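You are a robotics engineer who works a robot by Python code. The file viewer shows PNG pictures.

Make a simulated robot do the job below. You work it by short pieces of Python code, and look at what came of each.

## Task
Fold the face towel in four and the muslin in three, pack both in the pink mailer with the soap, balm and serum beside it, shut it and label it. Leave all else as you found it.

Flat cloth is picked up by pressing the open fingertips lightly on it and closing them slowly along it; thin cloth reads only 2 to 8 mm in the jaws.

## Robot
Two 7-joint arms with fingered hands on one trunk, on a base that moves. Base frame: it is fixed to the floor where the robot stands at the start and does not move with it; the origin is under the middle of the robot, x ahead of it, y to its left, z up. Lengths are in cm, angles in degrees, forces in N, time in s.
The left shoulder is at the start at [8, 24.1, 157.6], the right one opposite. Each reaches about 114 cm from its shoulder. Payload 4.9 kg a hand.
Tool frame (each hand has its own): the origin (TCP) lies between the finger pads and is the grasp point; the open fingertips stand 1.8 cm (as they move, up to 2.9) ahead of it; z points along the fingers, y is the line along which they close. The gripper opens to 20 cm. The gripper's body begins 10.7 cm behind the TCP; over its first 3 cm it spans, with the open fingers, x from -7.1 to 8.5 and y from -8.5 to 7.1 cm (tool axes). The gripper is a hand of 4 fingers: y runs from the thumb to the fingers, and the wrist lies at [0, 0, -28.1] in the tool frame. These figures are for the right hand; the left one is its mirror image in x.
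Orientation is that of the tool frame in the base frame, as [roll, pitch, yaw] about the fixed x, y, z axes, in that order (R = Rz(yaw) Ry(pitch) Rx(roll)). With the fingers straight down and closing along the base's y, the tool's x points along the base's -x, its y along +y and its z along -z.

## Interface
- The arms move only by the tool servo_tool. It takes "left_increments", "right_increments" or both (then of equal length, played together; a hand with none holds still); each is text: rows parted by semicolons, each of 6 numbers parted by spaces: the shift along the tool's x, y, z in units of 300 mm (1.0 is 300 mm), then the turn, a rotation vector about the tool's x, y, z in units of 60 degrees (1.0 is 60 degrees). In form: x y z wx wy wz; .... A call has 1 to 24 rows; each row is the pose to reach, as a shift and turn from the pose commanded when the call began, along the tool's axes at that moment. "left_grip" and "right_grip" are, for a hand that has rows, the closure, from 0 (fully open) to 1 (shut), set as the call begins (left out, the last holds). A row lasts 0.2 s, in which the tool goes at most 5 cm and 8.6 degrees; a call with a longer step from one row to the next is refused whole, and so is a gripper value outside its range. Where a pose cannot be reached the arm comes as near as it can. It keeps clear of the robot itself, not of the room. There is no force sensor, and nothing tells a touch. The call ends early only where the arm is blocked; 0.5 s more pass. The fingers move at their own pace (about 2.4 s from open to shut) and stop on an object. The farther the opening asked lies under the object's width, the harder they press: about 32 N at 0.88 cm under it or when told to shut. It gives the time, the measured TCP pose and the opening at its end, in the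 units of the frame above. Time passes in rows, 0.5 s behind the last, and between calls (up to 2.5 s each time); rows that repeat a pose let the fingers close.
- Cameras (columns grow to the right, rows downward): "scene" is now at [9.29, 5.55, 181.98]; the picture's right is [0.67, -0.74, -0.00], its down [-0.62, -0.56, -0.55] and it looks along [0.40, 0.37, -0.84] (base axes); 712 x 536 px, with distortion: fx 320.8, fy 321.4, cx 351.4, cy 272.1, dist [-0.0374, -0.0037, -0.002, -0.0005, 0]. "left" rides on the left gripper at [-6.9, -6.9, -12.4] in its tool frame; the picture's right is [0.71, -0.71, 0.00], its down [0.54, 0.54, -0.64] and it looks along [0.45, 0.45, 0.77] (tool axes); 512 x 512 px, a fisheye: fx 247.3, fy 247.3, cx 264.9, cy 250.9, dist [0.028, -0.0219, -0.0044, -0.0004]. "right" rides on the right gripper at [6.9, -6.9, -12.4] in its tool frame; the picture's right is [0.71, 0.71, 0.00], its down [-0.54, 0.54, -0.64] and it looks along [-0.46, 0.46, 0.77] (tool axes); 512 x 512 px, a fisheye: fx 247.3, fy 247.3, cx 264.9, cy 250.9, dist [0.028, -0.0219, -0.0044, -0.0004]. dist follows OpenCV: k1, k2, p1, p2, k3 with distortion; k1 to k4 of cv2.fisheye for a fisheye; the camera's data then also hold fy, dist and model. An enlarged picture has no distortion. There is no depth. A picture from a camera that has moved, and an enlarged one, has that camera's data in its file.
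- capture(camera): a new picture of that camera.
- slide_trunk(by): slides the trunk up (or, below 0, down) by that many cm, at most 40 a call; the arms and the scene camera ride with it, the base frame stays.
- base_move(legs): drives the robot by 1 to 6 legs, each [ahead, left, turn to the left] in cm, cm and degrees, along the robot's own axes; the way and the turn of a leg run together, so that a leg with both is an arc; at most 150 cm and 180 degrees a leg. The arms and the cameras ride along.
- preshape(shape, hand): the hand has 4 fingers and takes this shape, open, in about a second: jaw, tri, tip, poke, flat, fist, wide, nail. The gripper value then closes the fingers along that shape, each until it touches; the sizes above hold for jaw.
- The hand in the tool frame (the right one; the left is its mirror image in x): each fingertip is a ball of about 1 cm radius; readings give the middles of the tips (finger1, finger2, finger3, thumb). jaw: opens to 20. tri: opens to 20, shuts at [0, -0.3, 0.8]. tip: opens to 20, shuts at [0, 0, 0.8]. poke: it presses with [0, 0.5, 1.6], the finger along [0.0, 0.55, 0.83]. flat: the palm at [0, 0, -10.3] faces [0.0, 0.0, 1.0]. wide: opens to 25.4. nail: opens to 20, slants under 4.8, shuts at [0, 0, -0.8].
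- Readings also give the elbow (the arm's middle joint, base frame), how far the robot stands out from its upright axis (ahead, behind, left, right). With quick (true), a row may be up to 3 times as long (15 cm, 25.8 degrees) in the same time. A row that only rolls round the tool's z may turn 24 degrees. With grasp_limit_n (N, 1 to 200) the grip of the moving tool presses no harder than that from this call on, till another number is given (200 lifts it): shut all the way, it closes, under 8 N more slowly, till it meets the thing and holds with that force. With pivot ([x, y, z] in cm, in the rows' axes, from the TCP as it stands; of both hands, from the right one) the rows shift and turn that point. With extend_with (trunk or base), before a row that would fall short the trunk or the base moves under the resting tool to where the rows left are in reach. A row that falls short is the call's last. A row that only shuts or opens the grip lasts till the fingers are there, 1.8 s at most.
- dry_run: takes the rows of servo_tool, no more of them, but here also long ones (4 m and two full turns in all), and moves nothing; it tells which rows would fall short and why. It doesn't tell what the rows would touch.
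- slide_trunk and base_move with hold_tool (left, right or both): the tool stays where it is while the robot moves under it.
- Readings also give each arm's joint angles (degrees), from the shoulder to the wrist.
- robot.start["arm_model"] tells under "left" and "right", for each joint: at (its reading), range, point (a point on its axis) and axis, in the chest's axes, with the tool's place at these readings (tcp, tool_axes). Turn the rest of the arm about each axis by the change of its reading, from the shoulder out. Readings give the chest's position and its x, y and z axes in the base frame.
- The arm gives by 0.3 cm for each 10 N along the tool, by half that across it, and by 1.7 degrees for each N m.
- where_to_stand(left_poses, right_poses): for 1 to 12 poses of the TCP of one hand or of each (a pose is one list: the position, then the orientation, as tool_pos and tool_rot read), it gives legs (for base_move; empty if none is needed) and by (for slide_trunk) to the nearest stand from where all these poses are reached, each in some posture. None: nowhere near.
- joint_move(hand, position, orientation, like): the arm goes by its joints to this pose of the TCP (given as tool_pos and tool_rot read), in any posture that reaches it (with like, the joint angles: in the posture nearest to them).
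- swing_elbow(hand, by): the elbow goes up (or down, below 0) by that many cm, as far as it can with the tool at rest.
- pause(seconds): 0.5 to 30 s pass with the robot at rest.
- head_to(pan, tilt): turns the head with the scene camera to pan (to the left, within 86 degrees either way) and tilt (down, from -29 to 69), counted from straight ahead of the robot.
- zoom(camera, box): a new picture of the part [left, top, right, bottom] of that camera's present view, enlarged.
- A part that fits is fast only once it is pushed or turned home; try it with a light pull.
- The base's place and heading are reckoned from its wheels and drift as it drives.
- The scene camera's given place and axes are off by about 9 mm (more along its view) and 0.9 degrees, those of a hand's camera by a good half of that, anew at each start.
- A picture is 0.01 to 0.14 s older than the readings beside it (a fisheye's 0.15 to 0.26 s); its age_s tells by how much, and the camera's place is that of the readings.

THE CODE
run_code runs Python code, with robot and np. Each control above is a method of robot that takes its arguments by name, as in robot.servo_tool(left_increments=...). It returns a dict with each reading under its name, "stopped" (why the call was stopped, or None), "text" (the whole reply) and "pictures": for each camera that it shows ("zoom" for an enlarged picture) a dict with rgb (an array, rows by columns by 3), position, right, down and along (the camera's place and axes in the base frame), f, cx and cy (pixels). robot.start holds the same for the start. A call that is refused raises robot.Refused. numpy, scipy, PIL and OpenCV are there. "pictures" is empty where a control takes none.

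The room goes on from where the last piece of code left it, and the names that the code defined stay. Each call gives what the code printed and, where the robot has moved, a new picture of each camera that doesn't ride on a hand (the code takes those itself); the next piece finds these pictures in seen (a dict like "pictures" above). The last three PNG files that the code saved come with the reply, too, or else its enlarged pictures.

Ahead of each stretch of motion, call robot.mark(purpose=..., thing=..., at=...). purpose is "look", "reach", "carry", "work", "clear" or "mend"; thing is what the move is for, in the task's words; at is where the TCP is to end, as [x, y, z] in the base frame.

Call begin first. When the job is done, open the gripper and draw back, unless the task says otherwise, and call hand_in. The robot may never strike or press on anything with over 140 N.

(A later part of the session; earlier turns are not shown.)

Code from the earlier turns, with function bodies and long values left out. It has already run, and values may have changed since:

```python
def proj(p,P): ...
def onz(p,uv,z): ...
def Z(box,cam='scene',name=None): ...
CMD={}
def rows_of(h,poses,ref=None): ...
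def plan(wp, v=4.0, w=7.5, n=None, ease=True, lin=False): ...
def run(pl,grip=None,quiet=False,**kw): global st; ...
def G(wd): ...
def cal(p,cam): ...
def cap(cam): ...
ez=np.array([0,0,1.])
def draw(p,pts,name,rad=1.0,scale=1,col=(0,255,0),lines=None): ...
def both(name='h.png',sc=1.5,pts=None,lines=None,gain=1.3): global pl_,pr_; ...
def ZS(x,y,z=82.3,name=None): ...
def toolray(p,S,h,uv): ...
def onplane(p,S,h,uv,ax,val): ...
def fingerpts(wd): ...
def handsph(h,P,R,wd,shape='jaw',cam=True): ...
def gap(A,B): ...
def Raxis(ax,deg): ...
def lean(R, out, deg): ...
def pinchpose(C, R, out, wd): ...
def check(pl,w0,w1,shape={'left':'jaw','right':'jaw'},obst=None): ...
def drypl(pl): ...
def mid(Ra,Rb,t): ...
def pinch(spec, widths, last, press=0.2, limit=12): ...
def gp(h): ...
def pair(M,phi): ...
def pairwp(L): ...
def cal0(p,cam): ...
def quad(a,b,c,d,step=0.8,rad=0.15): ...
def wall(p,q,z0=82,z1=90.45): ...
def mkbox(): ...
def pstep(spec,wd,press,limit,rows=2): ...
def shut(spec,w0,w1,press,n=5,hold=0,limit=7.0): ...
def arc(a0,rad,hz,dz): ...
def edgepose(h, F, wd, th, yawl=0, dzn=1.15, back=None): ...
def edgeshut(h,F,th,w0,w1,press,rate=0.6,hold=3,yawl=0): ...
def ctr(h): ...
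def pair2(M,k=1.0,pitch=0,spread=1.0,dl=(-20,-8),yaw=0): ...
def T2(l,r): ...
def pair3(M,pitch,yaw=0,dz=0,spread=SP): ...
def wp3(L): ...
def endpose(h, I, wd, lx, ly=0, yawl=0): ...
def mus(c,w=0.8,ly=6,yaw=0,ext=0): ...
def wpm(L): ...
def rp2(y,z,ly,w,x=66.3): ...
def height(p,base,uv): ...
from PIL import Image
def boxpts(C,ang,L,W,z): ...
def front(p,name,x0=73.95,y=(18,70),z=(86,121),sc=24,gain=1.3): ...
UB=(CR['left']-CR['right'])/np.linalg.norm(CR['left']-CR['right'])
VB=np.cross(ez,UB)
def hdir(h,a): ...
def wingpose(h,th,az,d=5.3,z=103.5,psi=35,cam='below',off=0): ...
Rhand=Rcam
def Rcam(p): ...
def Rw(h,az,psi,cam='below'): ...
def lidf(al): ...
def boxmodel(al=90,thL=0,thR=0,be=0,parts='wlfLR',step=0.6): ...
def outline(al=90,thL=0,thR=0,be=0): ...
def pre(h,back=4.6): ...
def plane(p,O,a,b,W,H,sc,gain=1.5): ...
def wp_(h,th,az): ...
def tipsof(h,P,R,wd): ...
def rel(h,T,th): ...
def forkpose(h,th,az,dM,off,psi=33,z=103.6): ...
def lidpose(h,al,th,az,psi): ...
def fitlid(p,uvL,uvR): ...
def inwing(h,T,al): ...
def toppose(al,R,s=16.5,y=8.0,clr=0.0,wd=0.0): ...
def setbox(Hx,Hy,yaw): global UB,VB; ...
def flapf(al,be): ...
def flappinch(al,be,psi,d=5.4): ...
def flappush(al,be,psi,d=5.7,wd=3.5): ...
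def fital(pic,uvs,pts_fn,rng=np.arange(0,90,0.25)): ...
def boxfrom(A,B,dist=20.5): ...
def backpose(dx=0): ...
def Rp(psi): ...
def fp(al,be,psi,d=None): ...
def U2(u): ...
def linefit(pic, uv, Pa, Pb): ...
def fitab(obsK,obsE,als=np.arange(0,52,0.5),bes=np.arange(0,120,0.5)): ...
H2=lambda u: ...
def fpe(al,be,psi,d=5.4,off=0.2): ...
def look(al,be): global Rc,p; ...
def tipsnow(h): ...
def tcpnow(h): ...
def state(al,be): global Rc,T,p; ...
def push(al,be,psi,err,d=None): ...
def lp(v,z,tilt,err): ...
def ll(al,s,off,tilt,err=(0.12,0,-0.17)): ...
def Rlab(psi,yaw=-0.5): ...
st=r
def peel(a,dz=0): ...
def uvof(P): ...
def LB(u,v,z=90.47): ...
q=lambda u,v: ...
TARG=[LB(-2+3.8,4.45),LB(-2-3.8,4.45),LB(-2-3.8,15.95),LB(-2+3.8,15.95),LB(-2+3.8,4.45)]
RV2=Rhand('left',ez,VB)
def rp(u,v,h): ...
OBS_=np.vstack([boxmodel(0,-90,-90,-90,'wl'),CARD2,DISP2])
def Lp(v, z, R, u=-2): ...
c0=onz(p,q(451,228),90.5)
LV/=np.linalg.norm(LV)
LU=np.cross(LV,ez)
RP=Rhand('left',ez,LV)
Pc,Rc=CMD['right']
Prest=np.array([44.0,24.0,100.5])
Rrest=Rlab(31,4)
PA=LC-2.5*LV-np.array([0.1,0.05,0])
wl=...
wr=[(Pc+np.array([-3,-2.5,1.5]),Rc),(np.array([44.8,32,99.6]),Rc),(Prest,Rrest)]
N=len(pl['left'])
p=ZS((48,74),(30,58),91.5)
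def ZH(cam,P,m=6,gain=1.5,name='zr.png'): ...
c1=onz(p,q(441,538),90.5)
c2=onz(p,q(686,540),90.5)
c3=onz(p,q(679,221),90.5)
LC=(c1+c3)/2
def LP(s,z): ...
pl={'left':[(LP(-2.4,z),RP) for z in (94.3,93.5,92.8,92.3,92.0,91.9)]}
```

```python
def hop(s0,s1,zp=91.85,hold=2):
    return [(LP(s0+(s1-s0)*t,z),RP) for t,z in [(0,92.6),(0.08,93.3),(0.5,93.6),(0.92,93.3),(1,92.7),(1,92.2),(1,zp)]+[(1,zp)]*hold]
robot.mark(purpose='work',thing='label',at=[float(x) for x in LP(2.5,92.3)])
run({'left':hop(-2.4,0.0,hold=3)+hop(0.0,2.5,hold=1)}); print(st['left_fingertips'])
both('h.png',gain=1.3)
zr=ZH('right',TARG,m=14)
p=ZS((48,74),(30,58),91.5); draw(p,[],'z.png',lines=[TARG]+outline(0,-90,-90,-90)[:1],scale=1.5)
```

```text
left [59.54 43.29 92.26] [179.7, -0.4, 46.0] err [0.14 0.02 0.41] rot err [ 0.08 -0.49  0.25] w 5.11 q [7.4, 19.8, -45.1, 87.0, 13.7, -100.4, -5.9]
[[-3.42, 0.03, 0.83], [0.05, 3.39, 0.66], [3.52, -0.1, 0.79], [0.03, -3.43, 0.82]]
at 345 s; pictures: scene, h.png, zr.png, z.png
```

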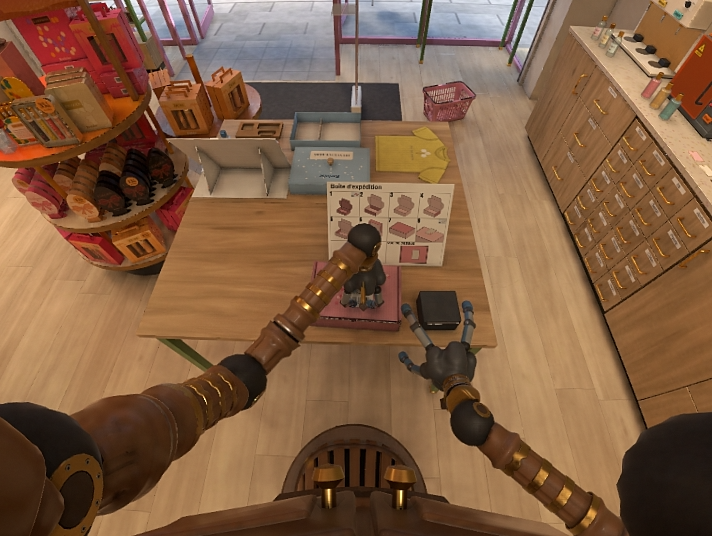

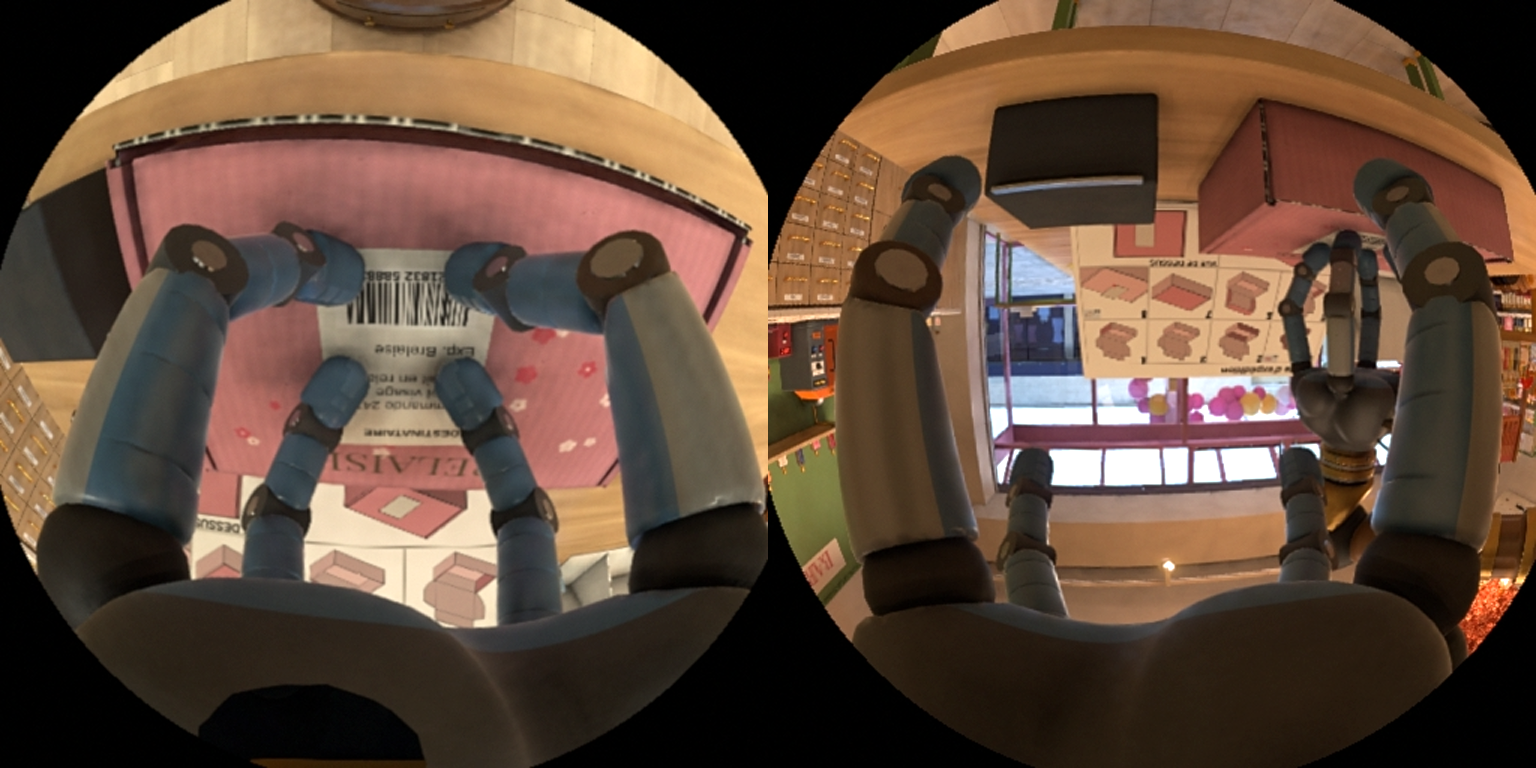

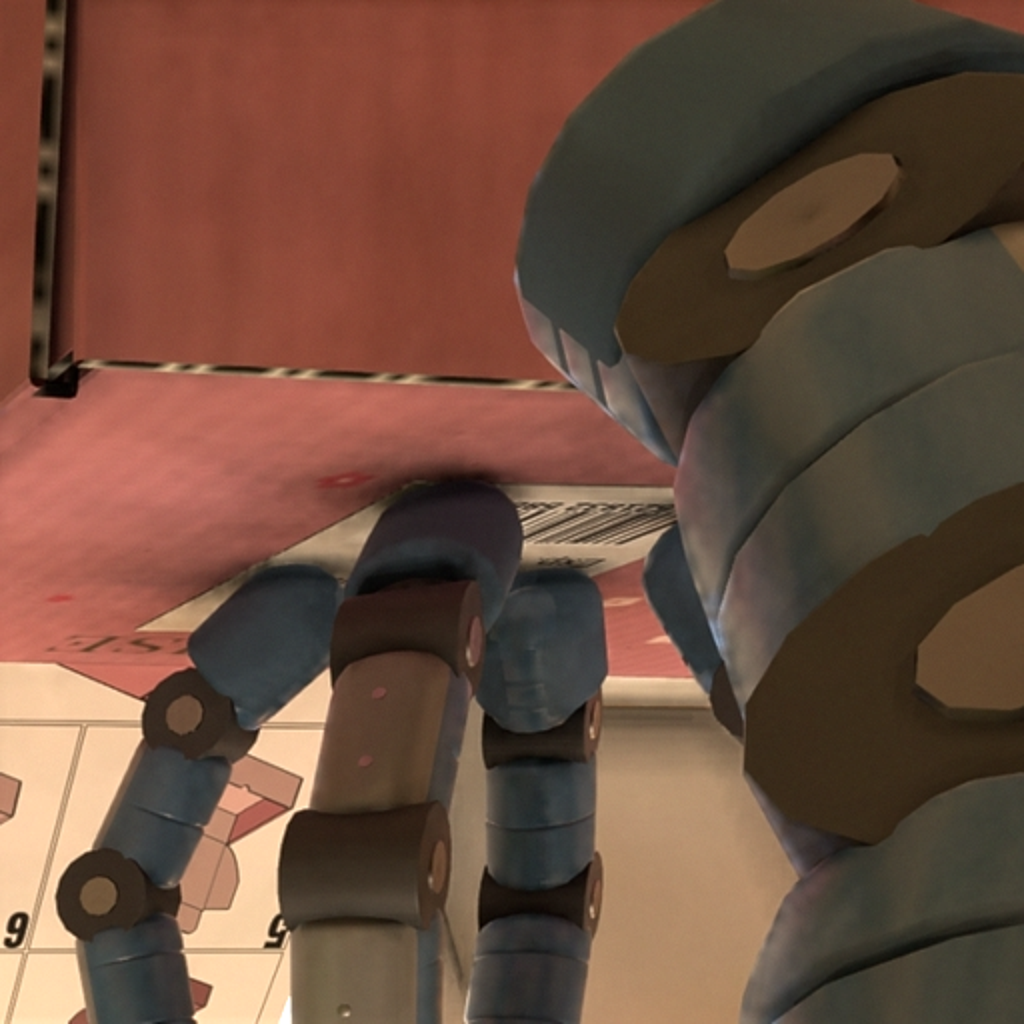

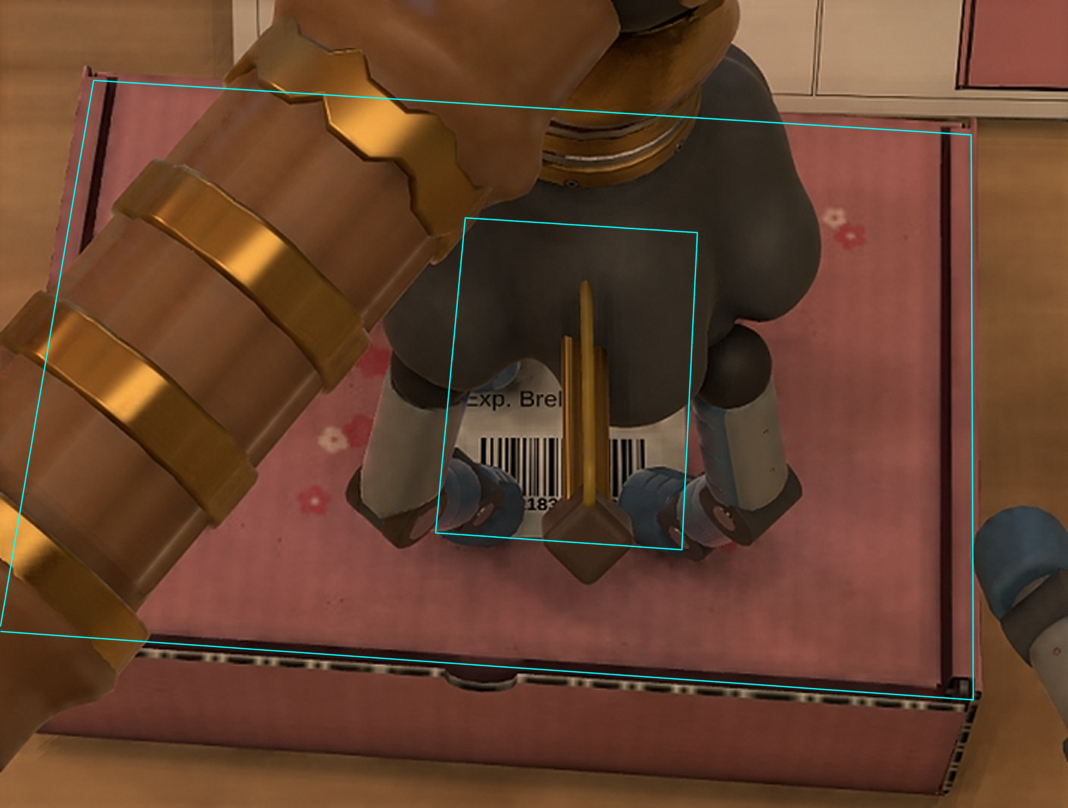

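```python
robot.mark(purpose='work',thing='label',at=[float(x) for x in LP(3.6,92.5)])
run({'left':[(LP(2.5+0.25*t,z),RP) for t,z in [(0,92.6),(0.3,93.4),(1,94.1)]]},quiet=True)
zr0=ZH('right',TARG,m=14,name='zr0.png')
run({'left':[(LP(s,z),RP) for s,z in [(3.0,94.3),(3.3,94.3),(3.55,94.1),(3.6,93.7),(3.6,93.1),(3.6,92.6),(3.6,92.25),(3.6,92.15)]]},grip={'left':1.0})
print(st['left_fingertips'])
both('h.png',gain=1.3)
zr=ZH('right',TARG,m=14)
```

```text
left [58.34 43.21 92.47] [179.7, -0.4, 46.0] err [ 0.04 -0.05  0.32] rot err [ 0.08 -0.49  0.25] w 0.03 q [7.7, 18.3, -45.0, 89.0, 12.8, -101.4, -6.0]
[[-1.21, 0.03, 1.0], [-0.03, 1.07, 1.03], [1.11, -0.06, 0.99], [0.0, -1.1, 1.01]]
at 348 s; pictures: scene, zr0.png, h.png, zr.png
```

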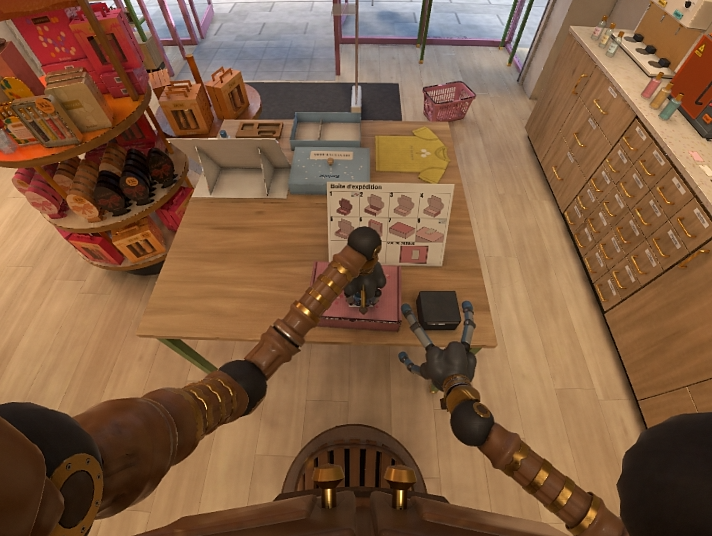

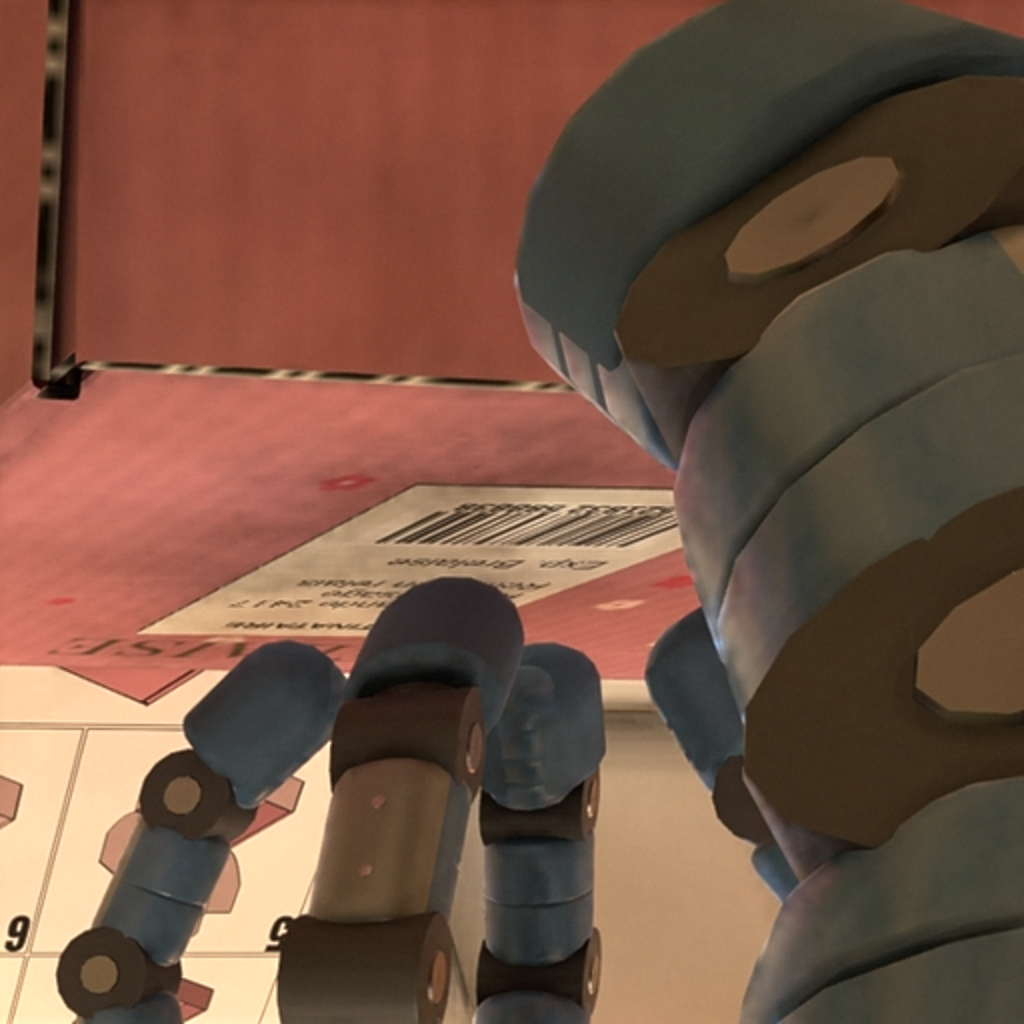

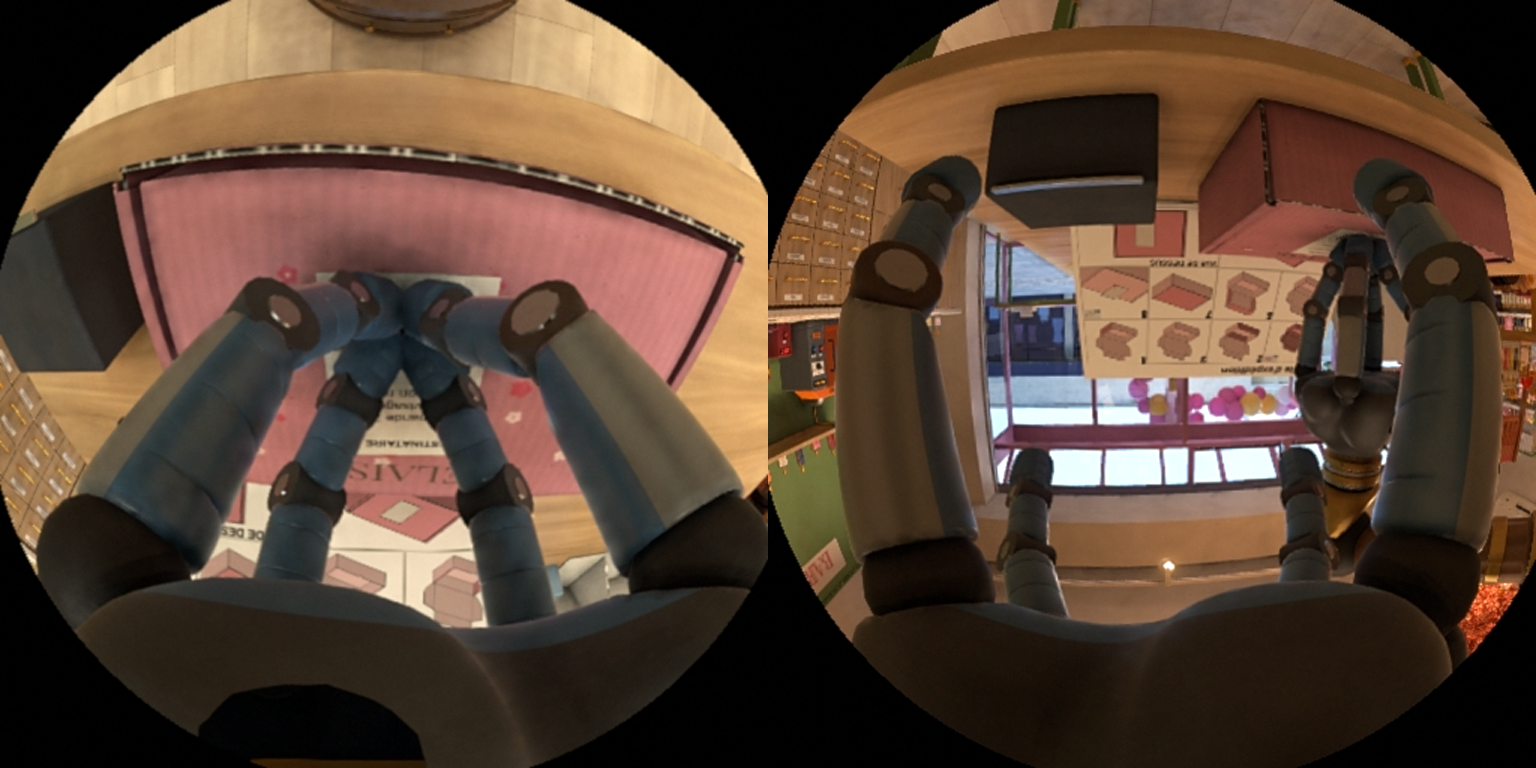

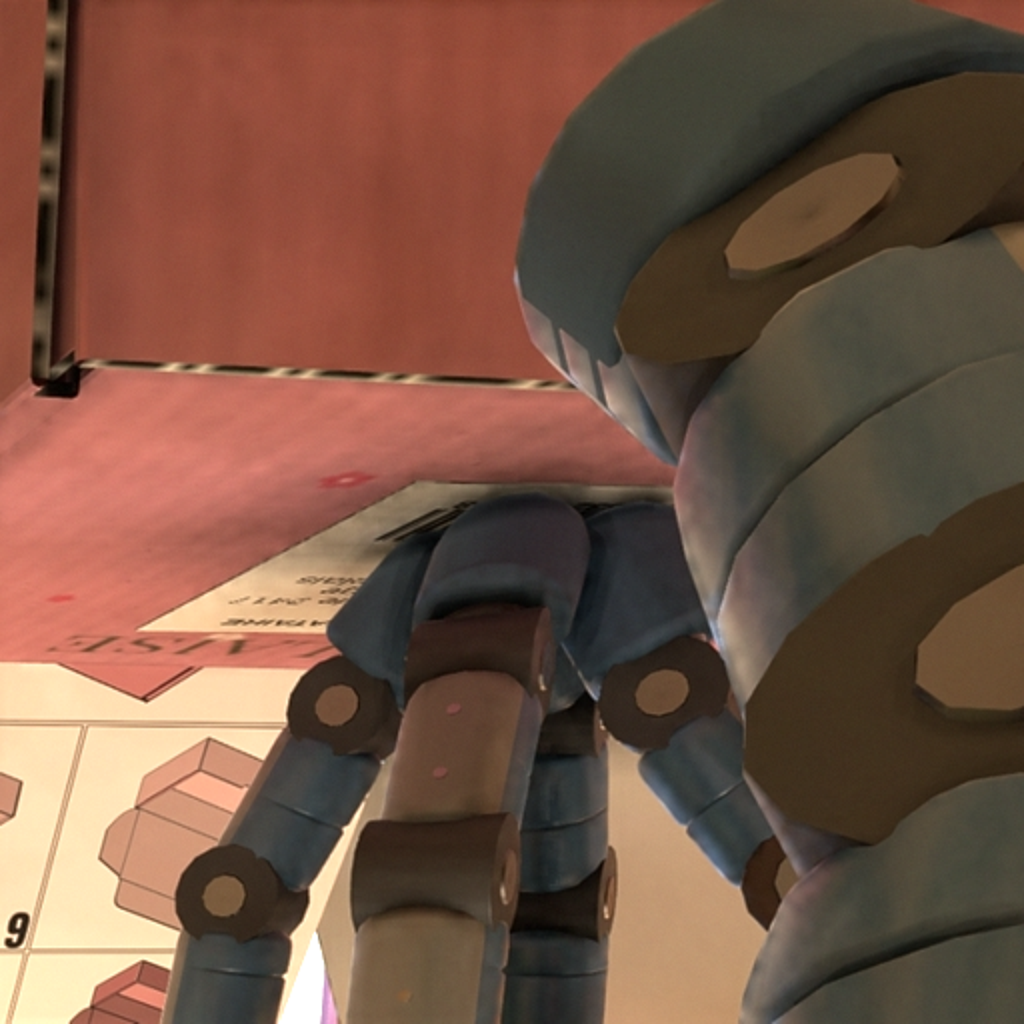

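```python
def hop2(s0,s1,zp=92.1):
    return [(LP(s0+(s1-s0)*t,z),RP) for t,z in [(0,92.8),(0.08,93.5),(0.5,93.8),(0.92,93.5),(1,92.9),(1,92.4),(1,zp)]]
robot.mark(purpose='work',thing='label',at=[float(x) for x in LP(-3.7,92.5)])
run({'left':hop2(3.6,0.0)})
zr0=ZH('right',TARG,m=14,name='zr0.png')
run({'left':hop2(0.0,-3.7)})
both('h.png',gain=1.3)
zr=ZH('right',TARG,m=14)
```

```text
left [62.12 43.24 92.56] [179.7, -0.5, 45.9] err [ 0.22 -0.06  0.46] rot err [ 0.15 -0.56  0.15] w 0.03 q [6.7, 23.4, -45.4, 82.9, 16.2, -99.0, -5.5]
left [65.67 43.46 92.51] [179.7, -0.4, 46.0] err [0.08 0.11 0.41] rot err [ 0.08 -0.49  0.25] w 0.03 q [4.4, 28.0, -43.7, 76.3, 18.7, -96.5, -6.4]
at 352 s; pictures: scene, zr0.png, h.png, zr.png
```

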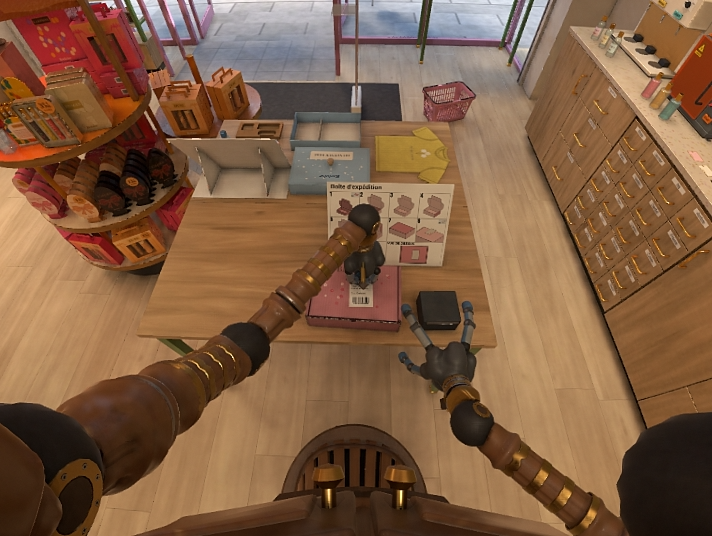

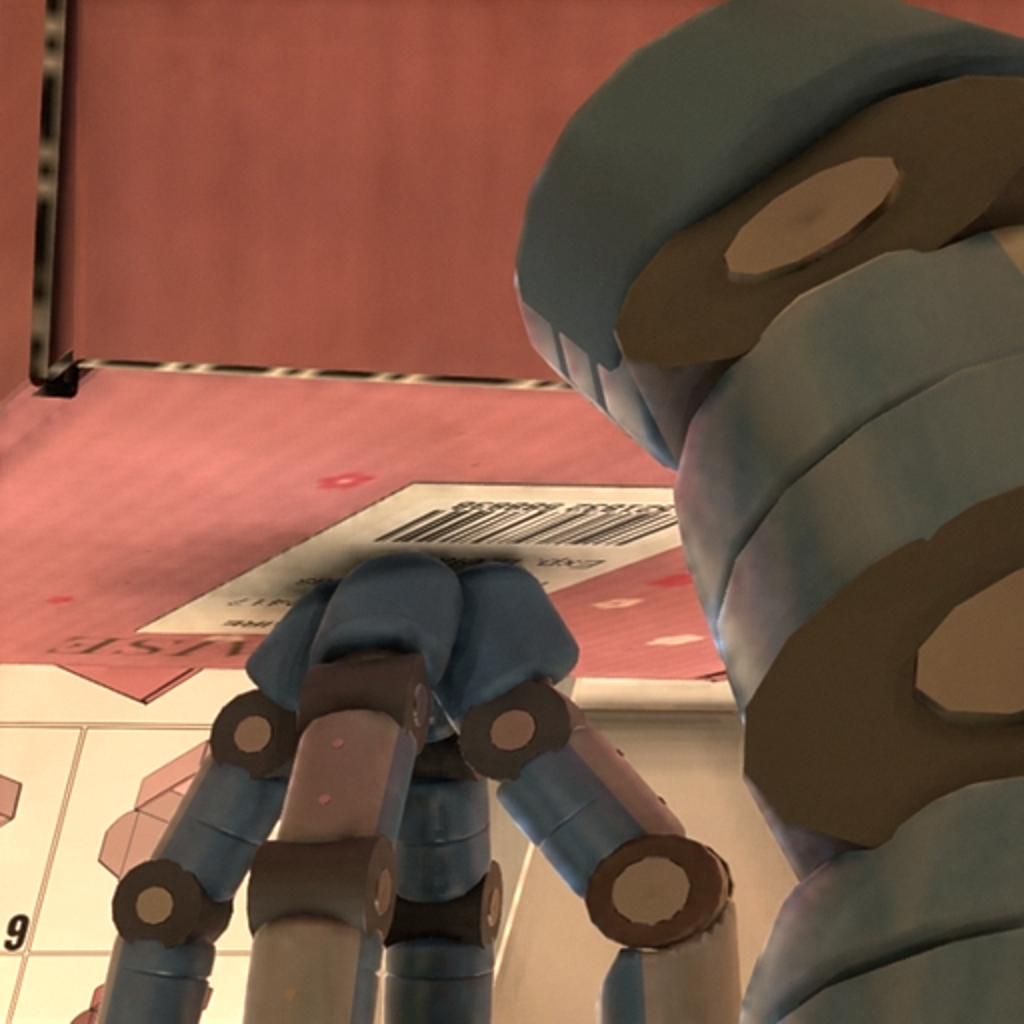

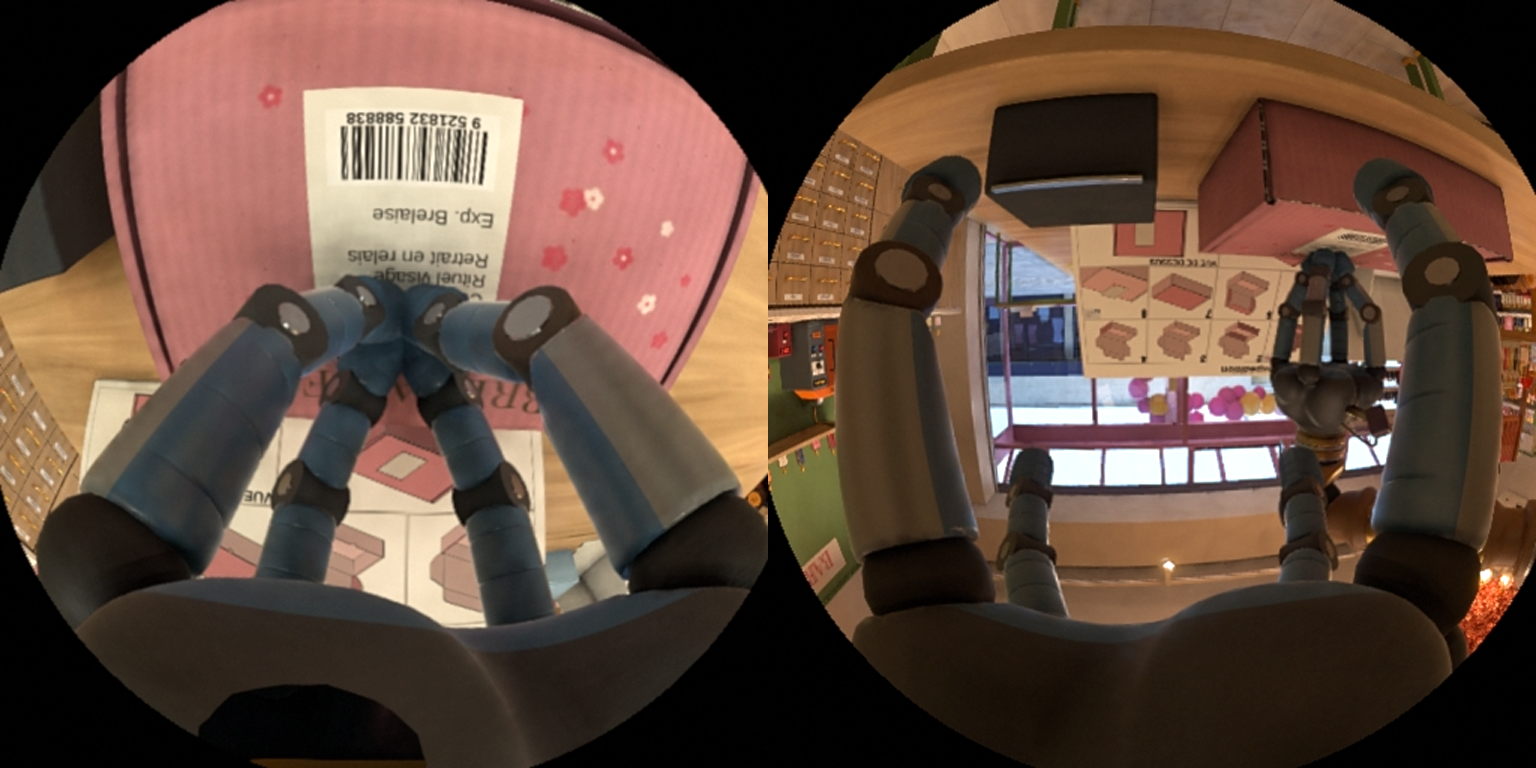

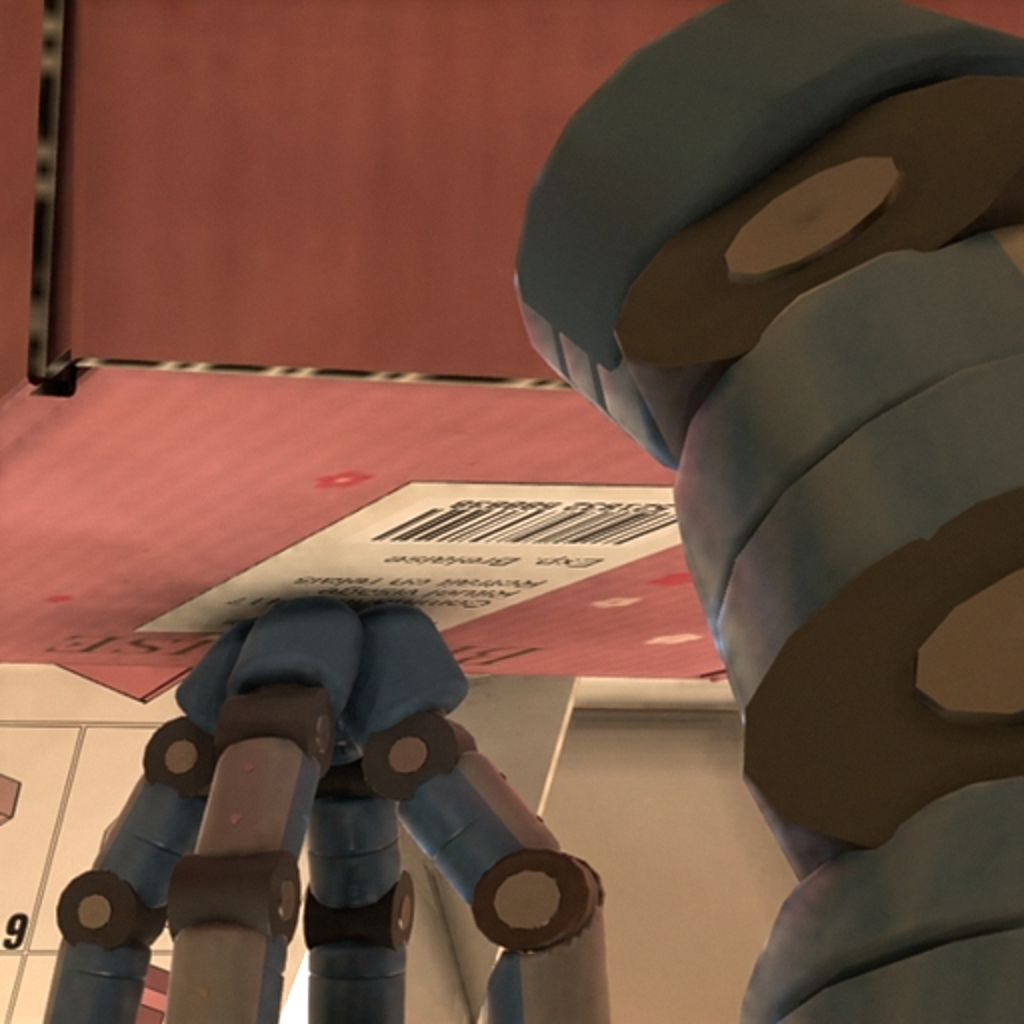

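```python
L0=CMD['left'][0]; Pend=np.array([52.0,70.0,106.0])
Rend=Rhand('left',np.array([-0.5,0.05,0.865]),np.array([-1,0,-0.5]))
pl=plan({'left':[(L0+np.array([0,0,4.0]),RP),(L0+np.array([-3,6,10.5]),Raxis([0,1,0],-8)@RP),(Pend,Rend)]},v=3.5)
print([np.round(x[0],1).tolist() for x in pl['left']])
check(pl,{'left':0,'right':20},{'left':20,'right':20},obst=OBS_)
r=robot.dry_run(left_increments=rows_of('left',pl['left'])); print(r['text'])
assert 'every row is in reach' in r['text']
robot.mark(purpose='clear',thing='pink mailer',at=[float(x) for x in Pend])
run(pl,grip={'left':0.0})
both('h.png',gain=1.3)
p=ZS((46,80),(8,64),88); Image.fromarray(np.clip(p['rgb']*1.35,0,255).astype(np.uint8)).resize((p['rgb'].shape[1]*2,p['rgb'].shape[0]*2),Image.BICUBIC).save('z.png')
s=cap('scene'); Image.fromarray(s['rgb']).resize((1424,1072),Image.BICUBIC).save('s.png')
```

```text
[[65.6, 43.4, 92.9], [65.6, 43.4, 95.3], [65.2, 44.1, 98.3], [64.0, 46.5, 100.9], [62.6, 49.3, 102.6], [61.3, 51.9, 103.4], [60.0, 54.5, 104.2], [58.5, 57.4, 104.8], [57.0, 60.3, 105.3], [55.4, 63.5, 105.7], [53.7, 66.8, 105.9], [52.4, 69.2, 106.0], [52.0, 70.0, 106.0]]
rows 13 hand gap min 10.3 at 0 lowest 91.0 obst 0.3 at 0
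every row is in reach
left fingertips at the last pose, as now bent (base frame): [[51.8, 69.3, 104.7], [53.1, 69.3, 105.4], [53.1, 70.6, 105.3], [51.9, 70.7, 104.6]]
left [ 52.22  69.96 105.74] [155.9, -18.8, 48.4] err [ 0.22 -0.04 -0.26] rot err [-0.04 -0.06 -0.06] w 19.95 q [39.7, -17.9, -28.2, 134.7, 2.1, -90.2, -60.5]
at 355 s; pictures: scene, h.png, z.png, s.png
```

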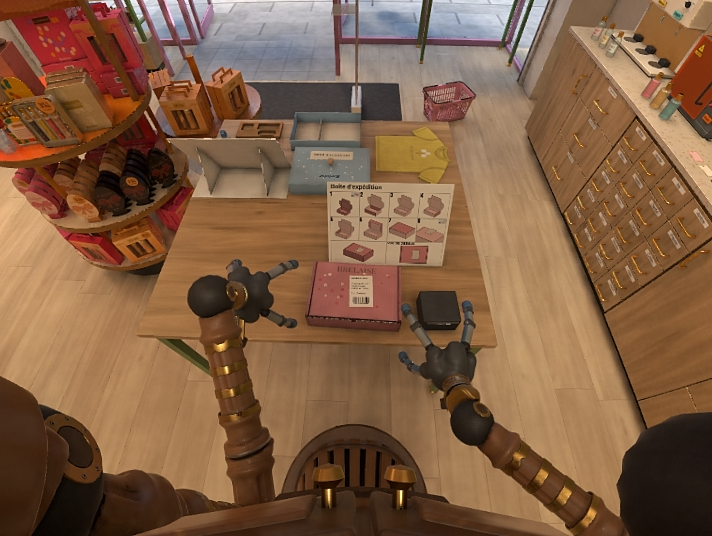

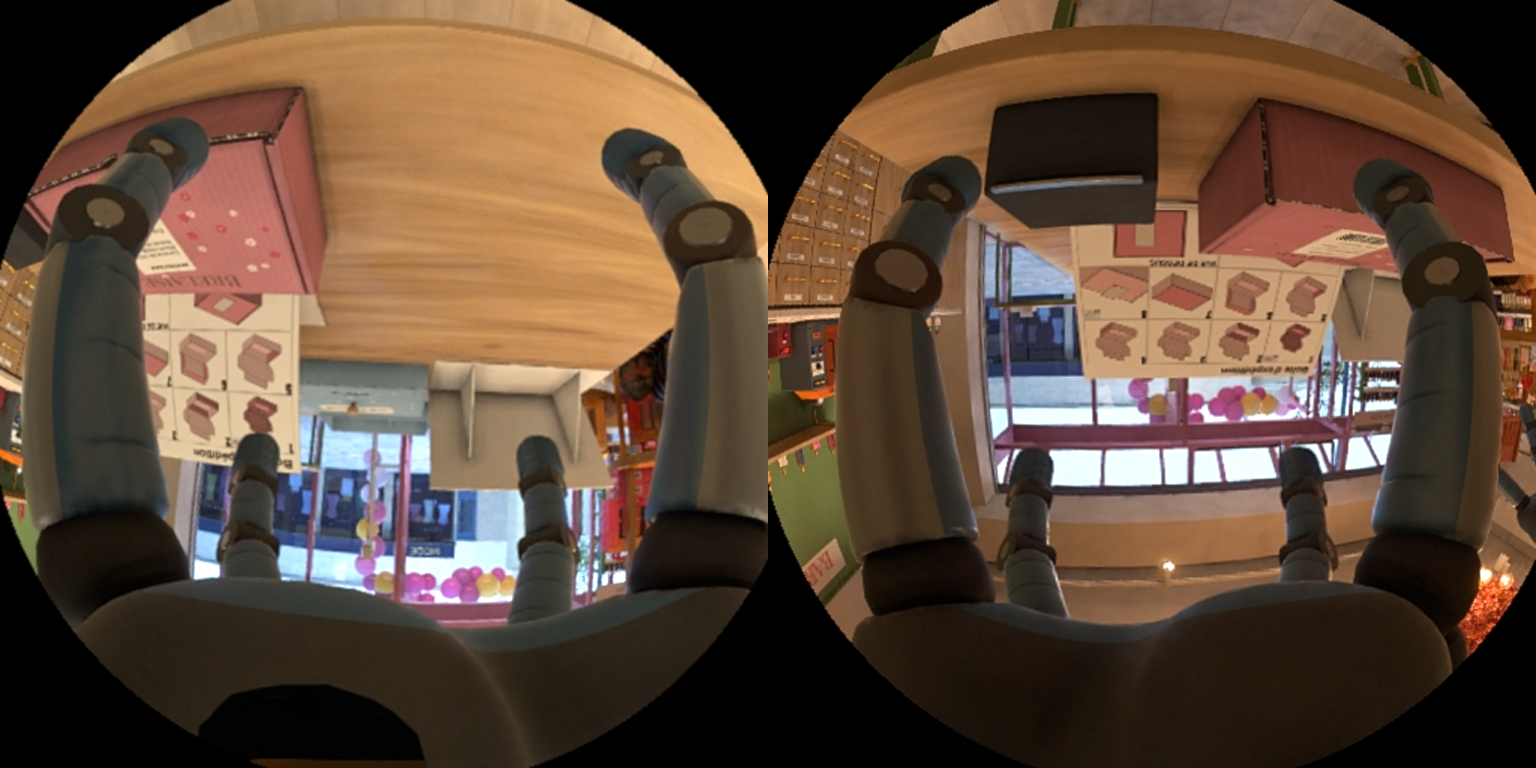

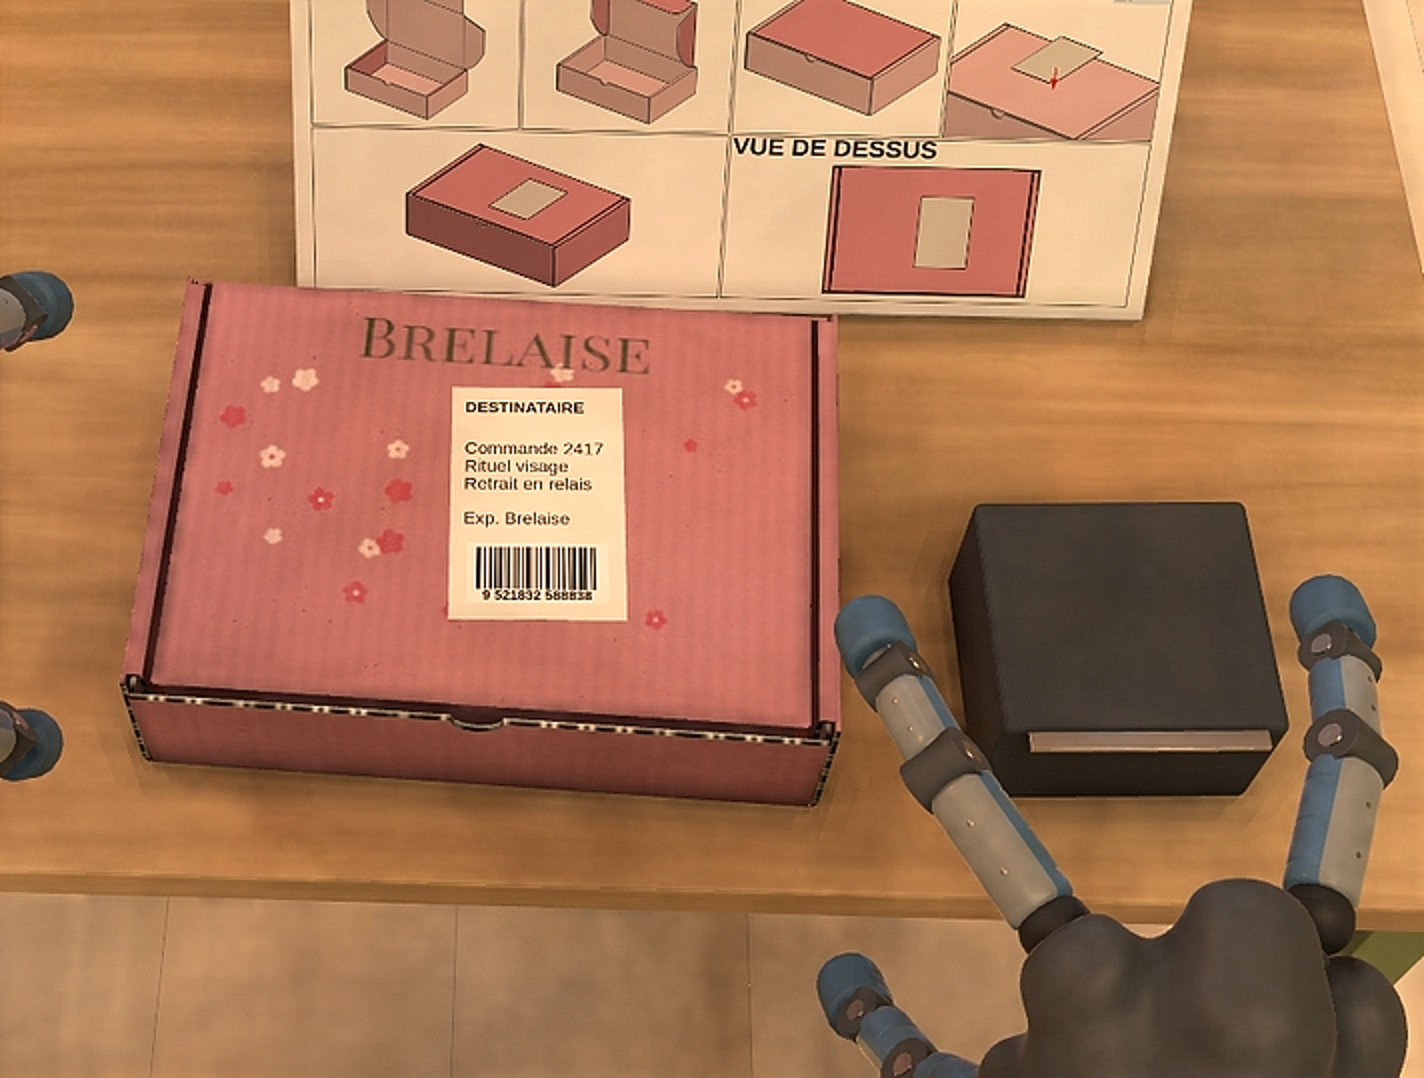

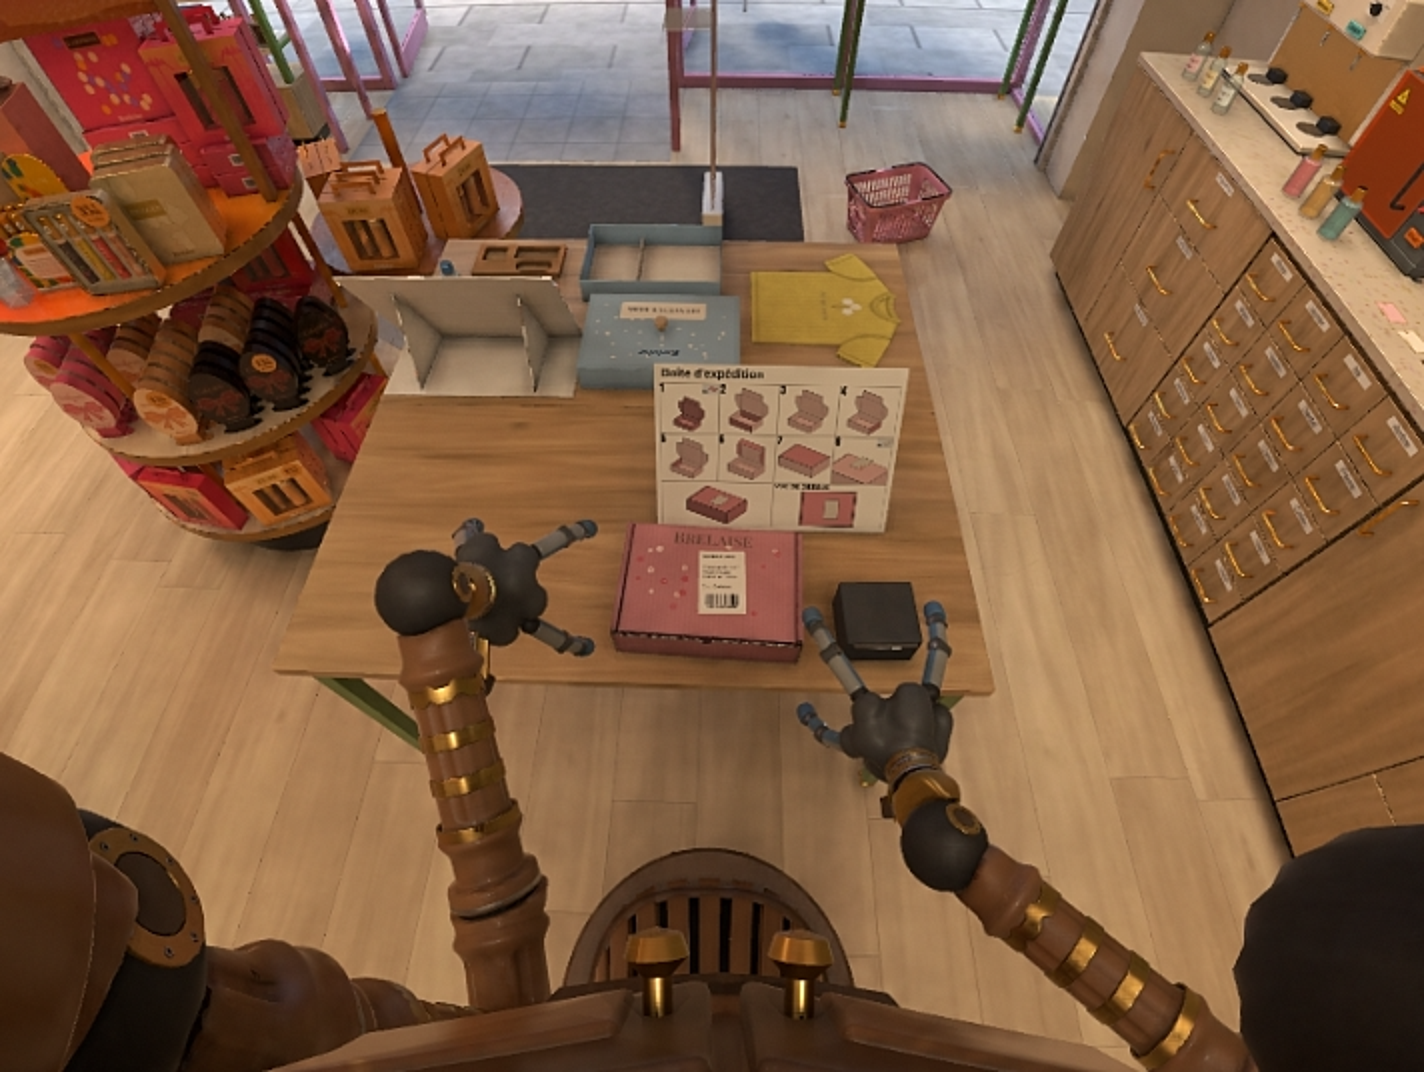

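```python
box=[LB(u,v,z) for u in (15,-15) for v in (0,20.5) for z in (82,90.5)]
zl=ZH('left',[LB(15,v,z) for v in (0,20.5) for z in (82,90.5)]+[LB(5,20.5,90.5)],m=8,name='zl.png')
zr=ZH('right',box,m=6,name='zr.png')
BM=boxmodel(0,-90,-90,-90,'wl')
for h in ('left','right'): print(h,round(gap(handsph(h,*CMD[h],20),BM),1),st[h+'_width'])
C=[onz(p,U2(u),90.5) for u in [(452,387),(623,388),(627,620),(448,619)]]; print([uvof(c) for c in C],uvof(np.mean(C,0)))
```

```text
left 12.1 19.95
right 10.0 19.94
[array([ 2.39,  4.54, -0.05]), array([-5.28,  4.01, -0.05]), array([-5.96, 15.58, -0.05]), array([ 1.6 , 16.11, -0.05])] [-1.81 10.06 -0.05]
at 355 s; pictures: zl.png, zr.png
```

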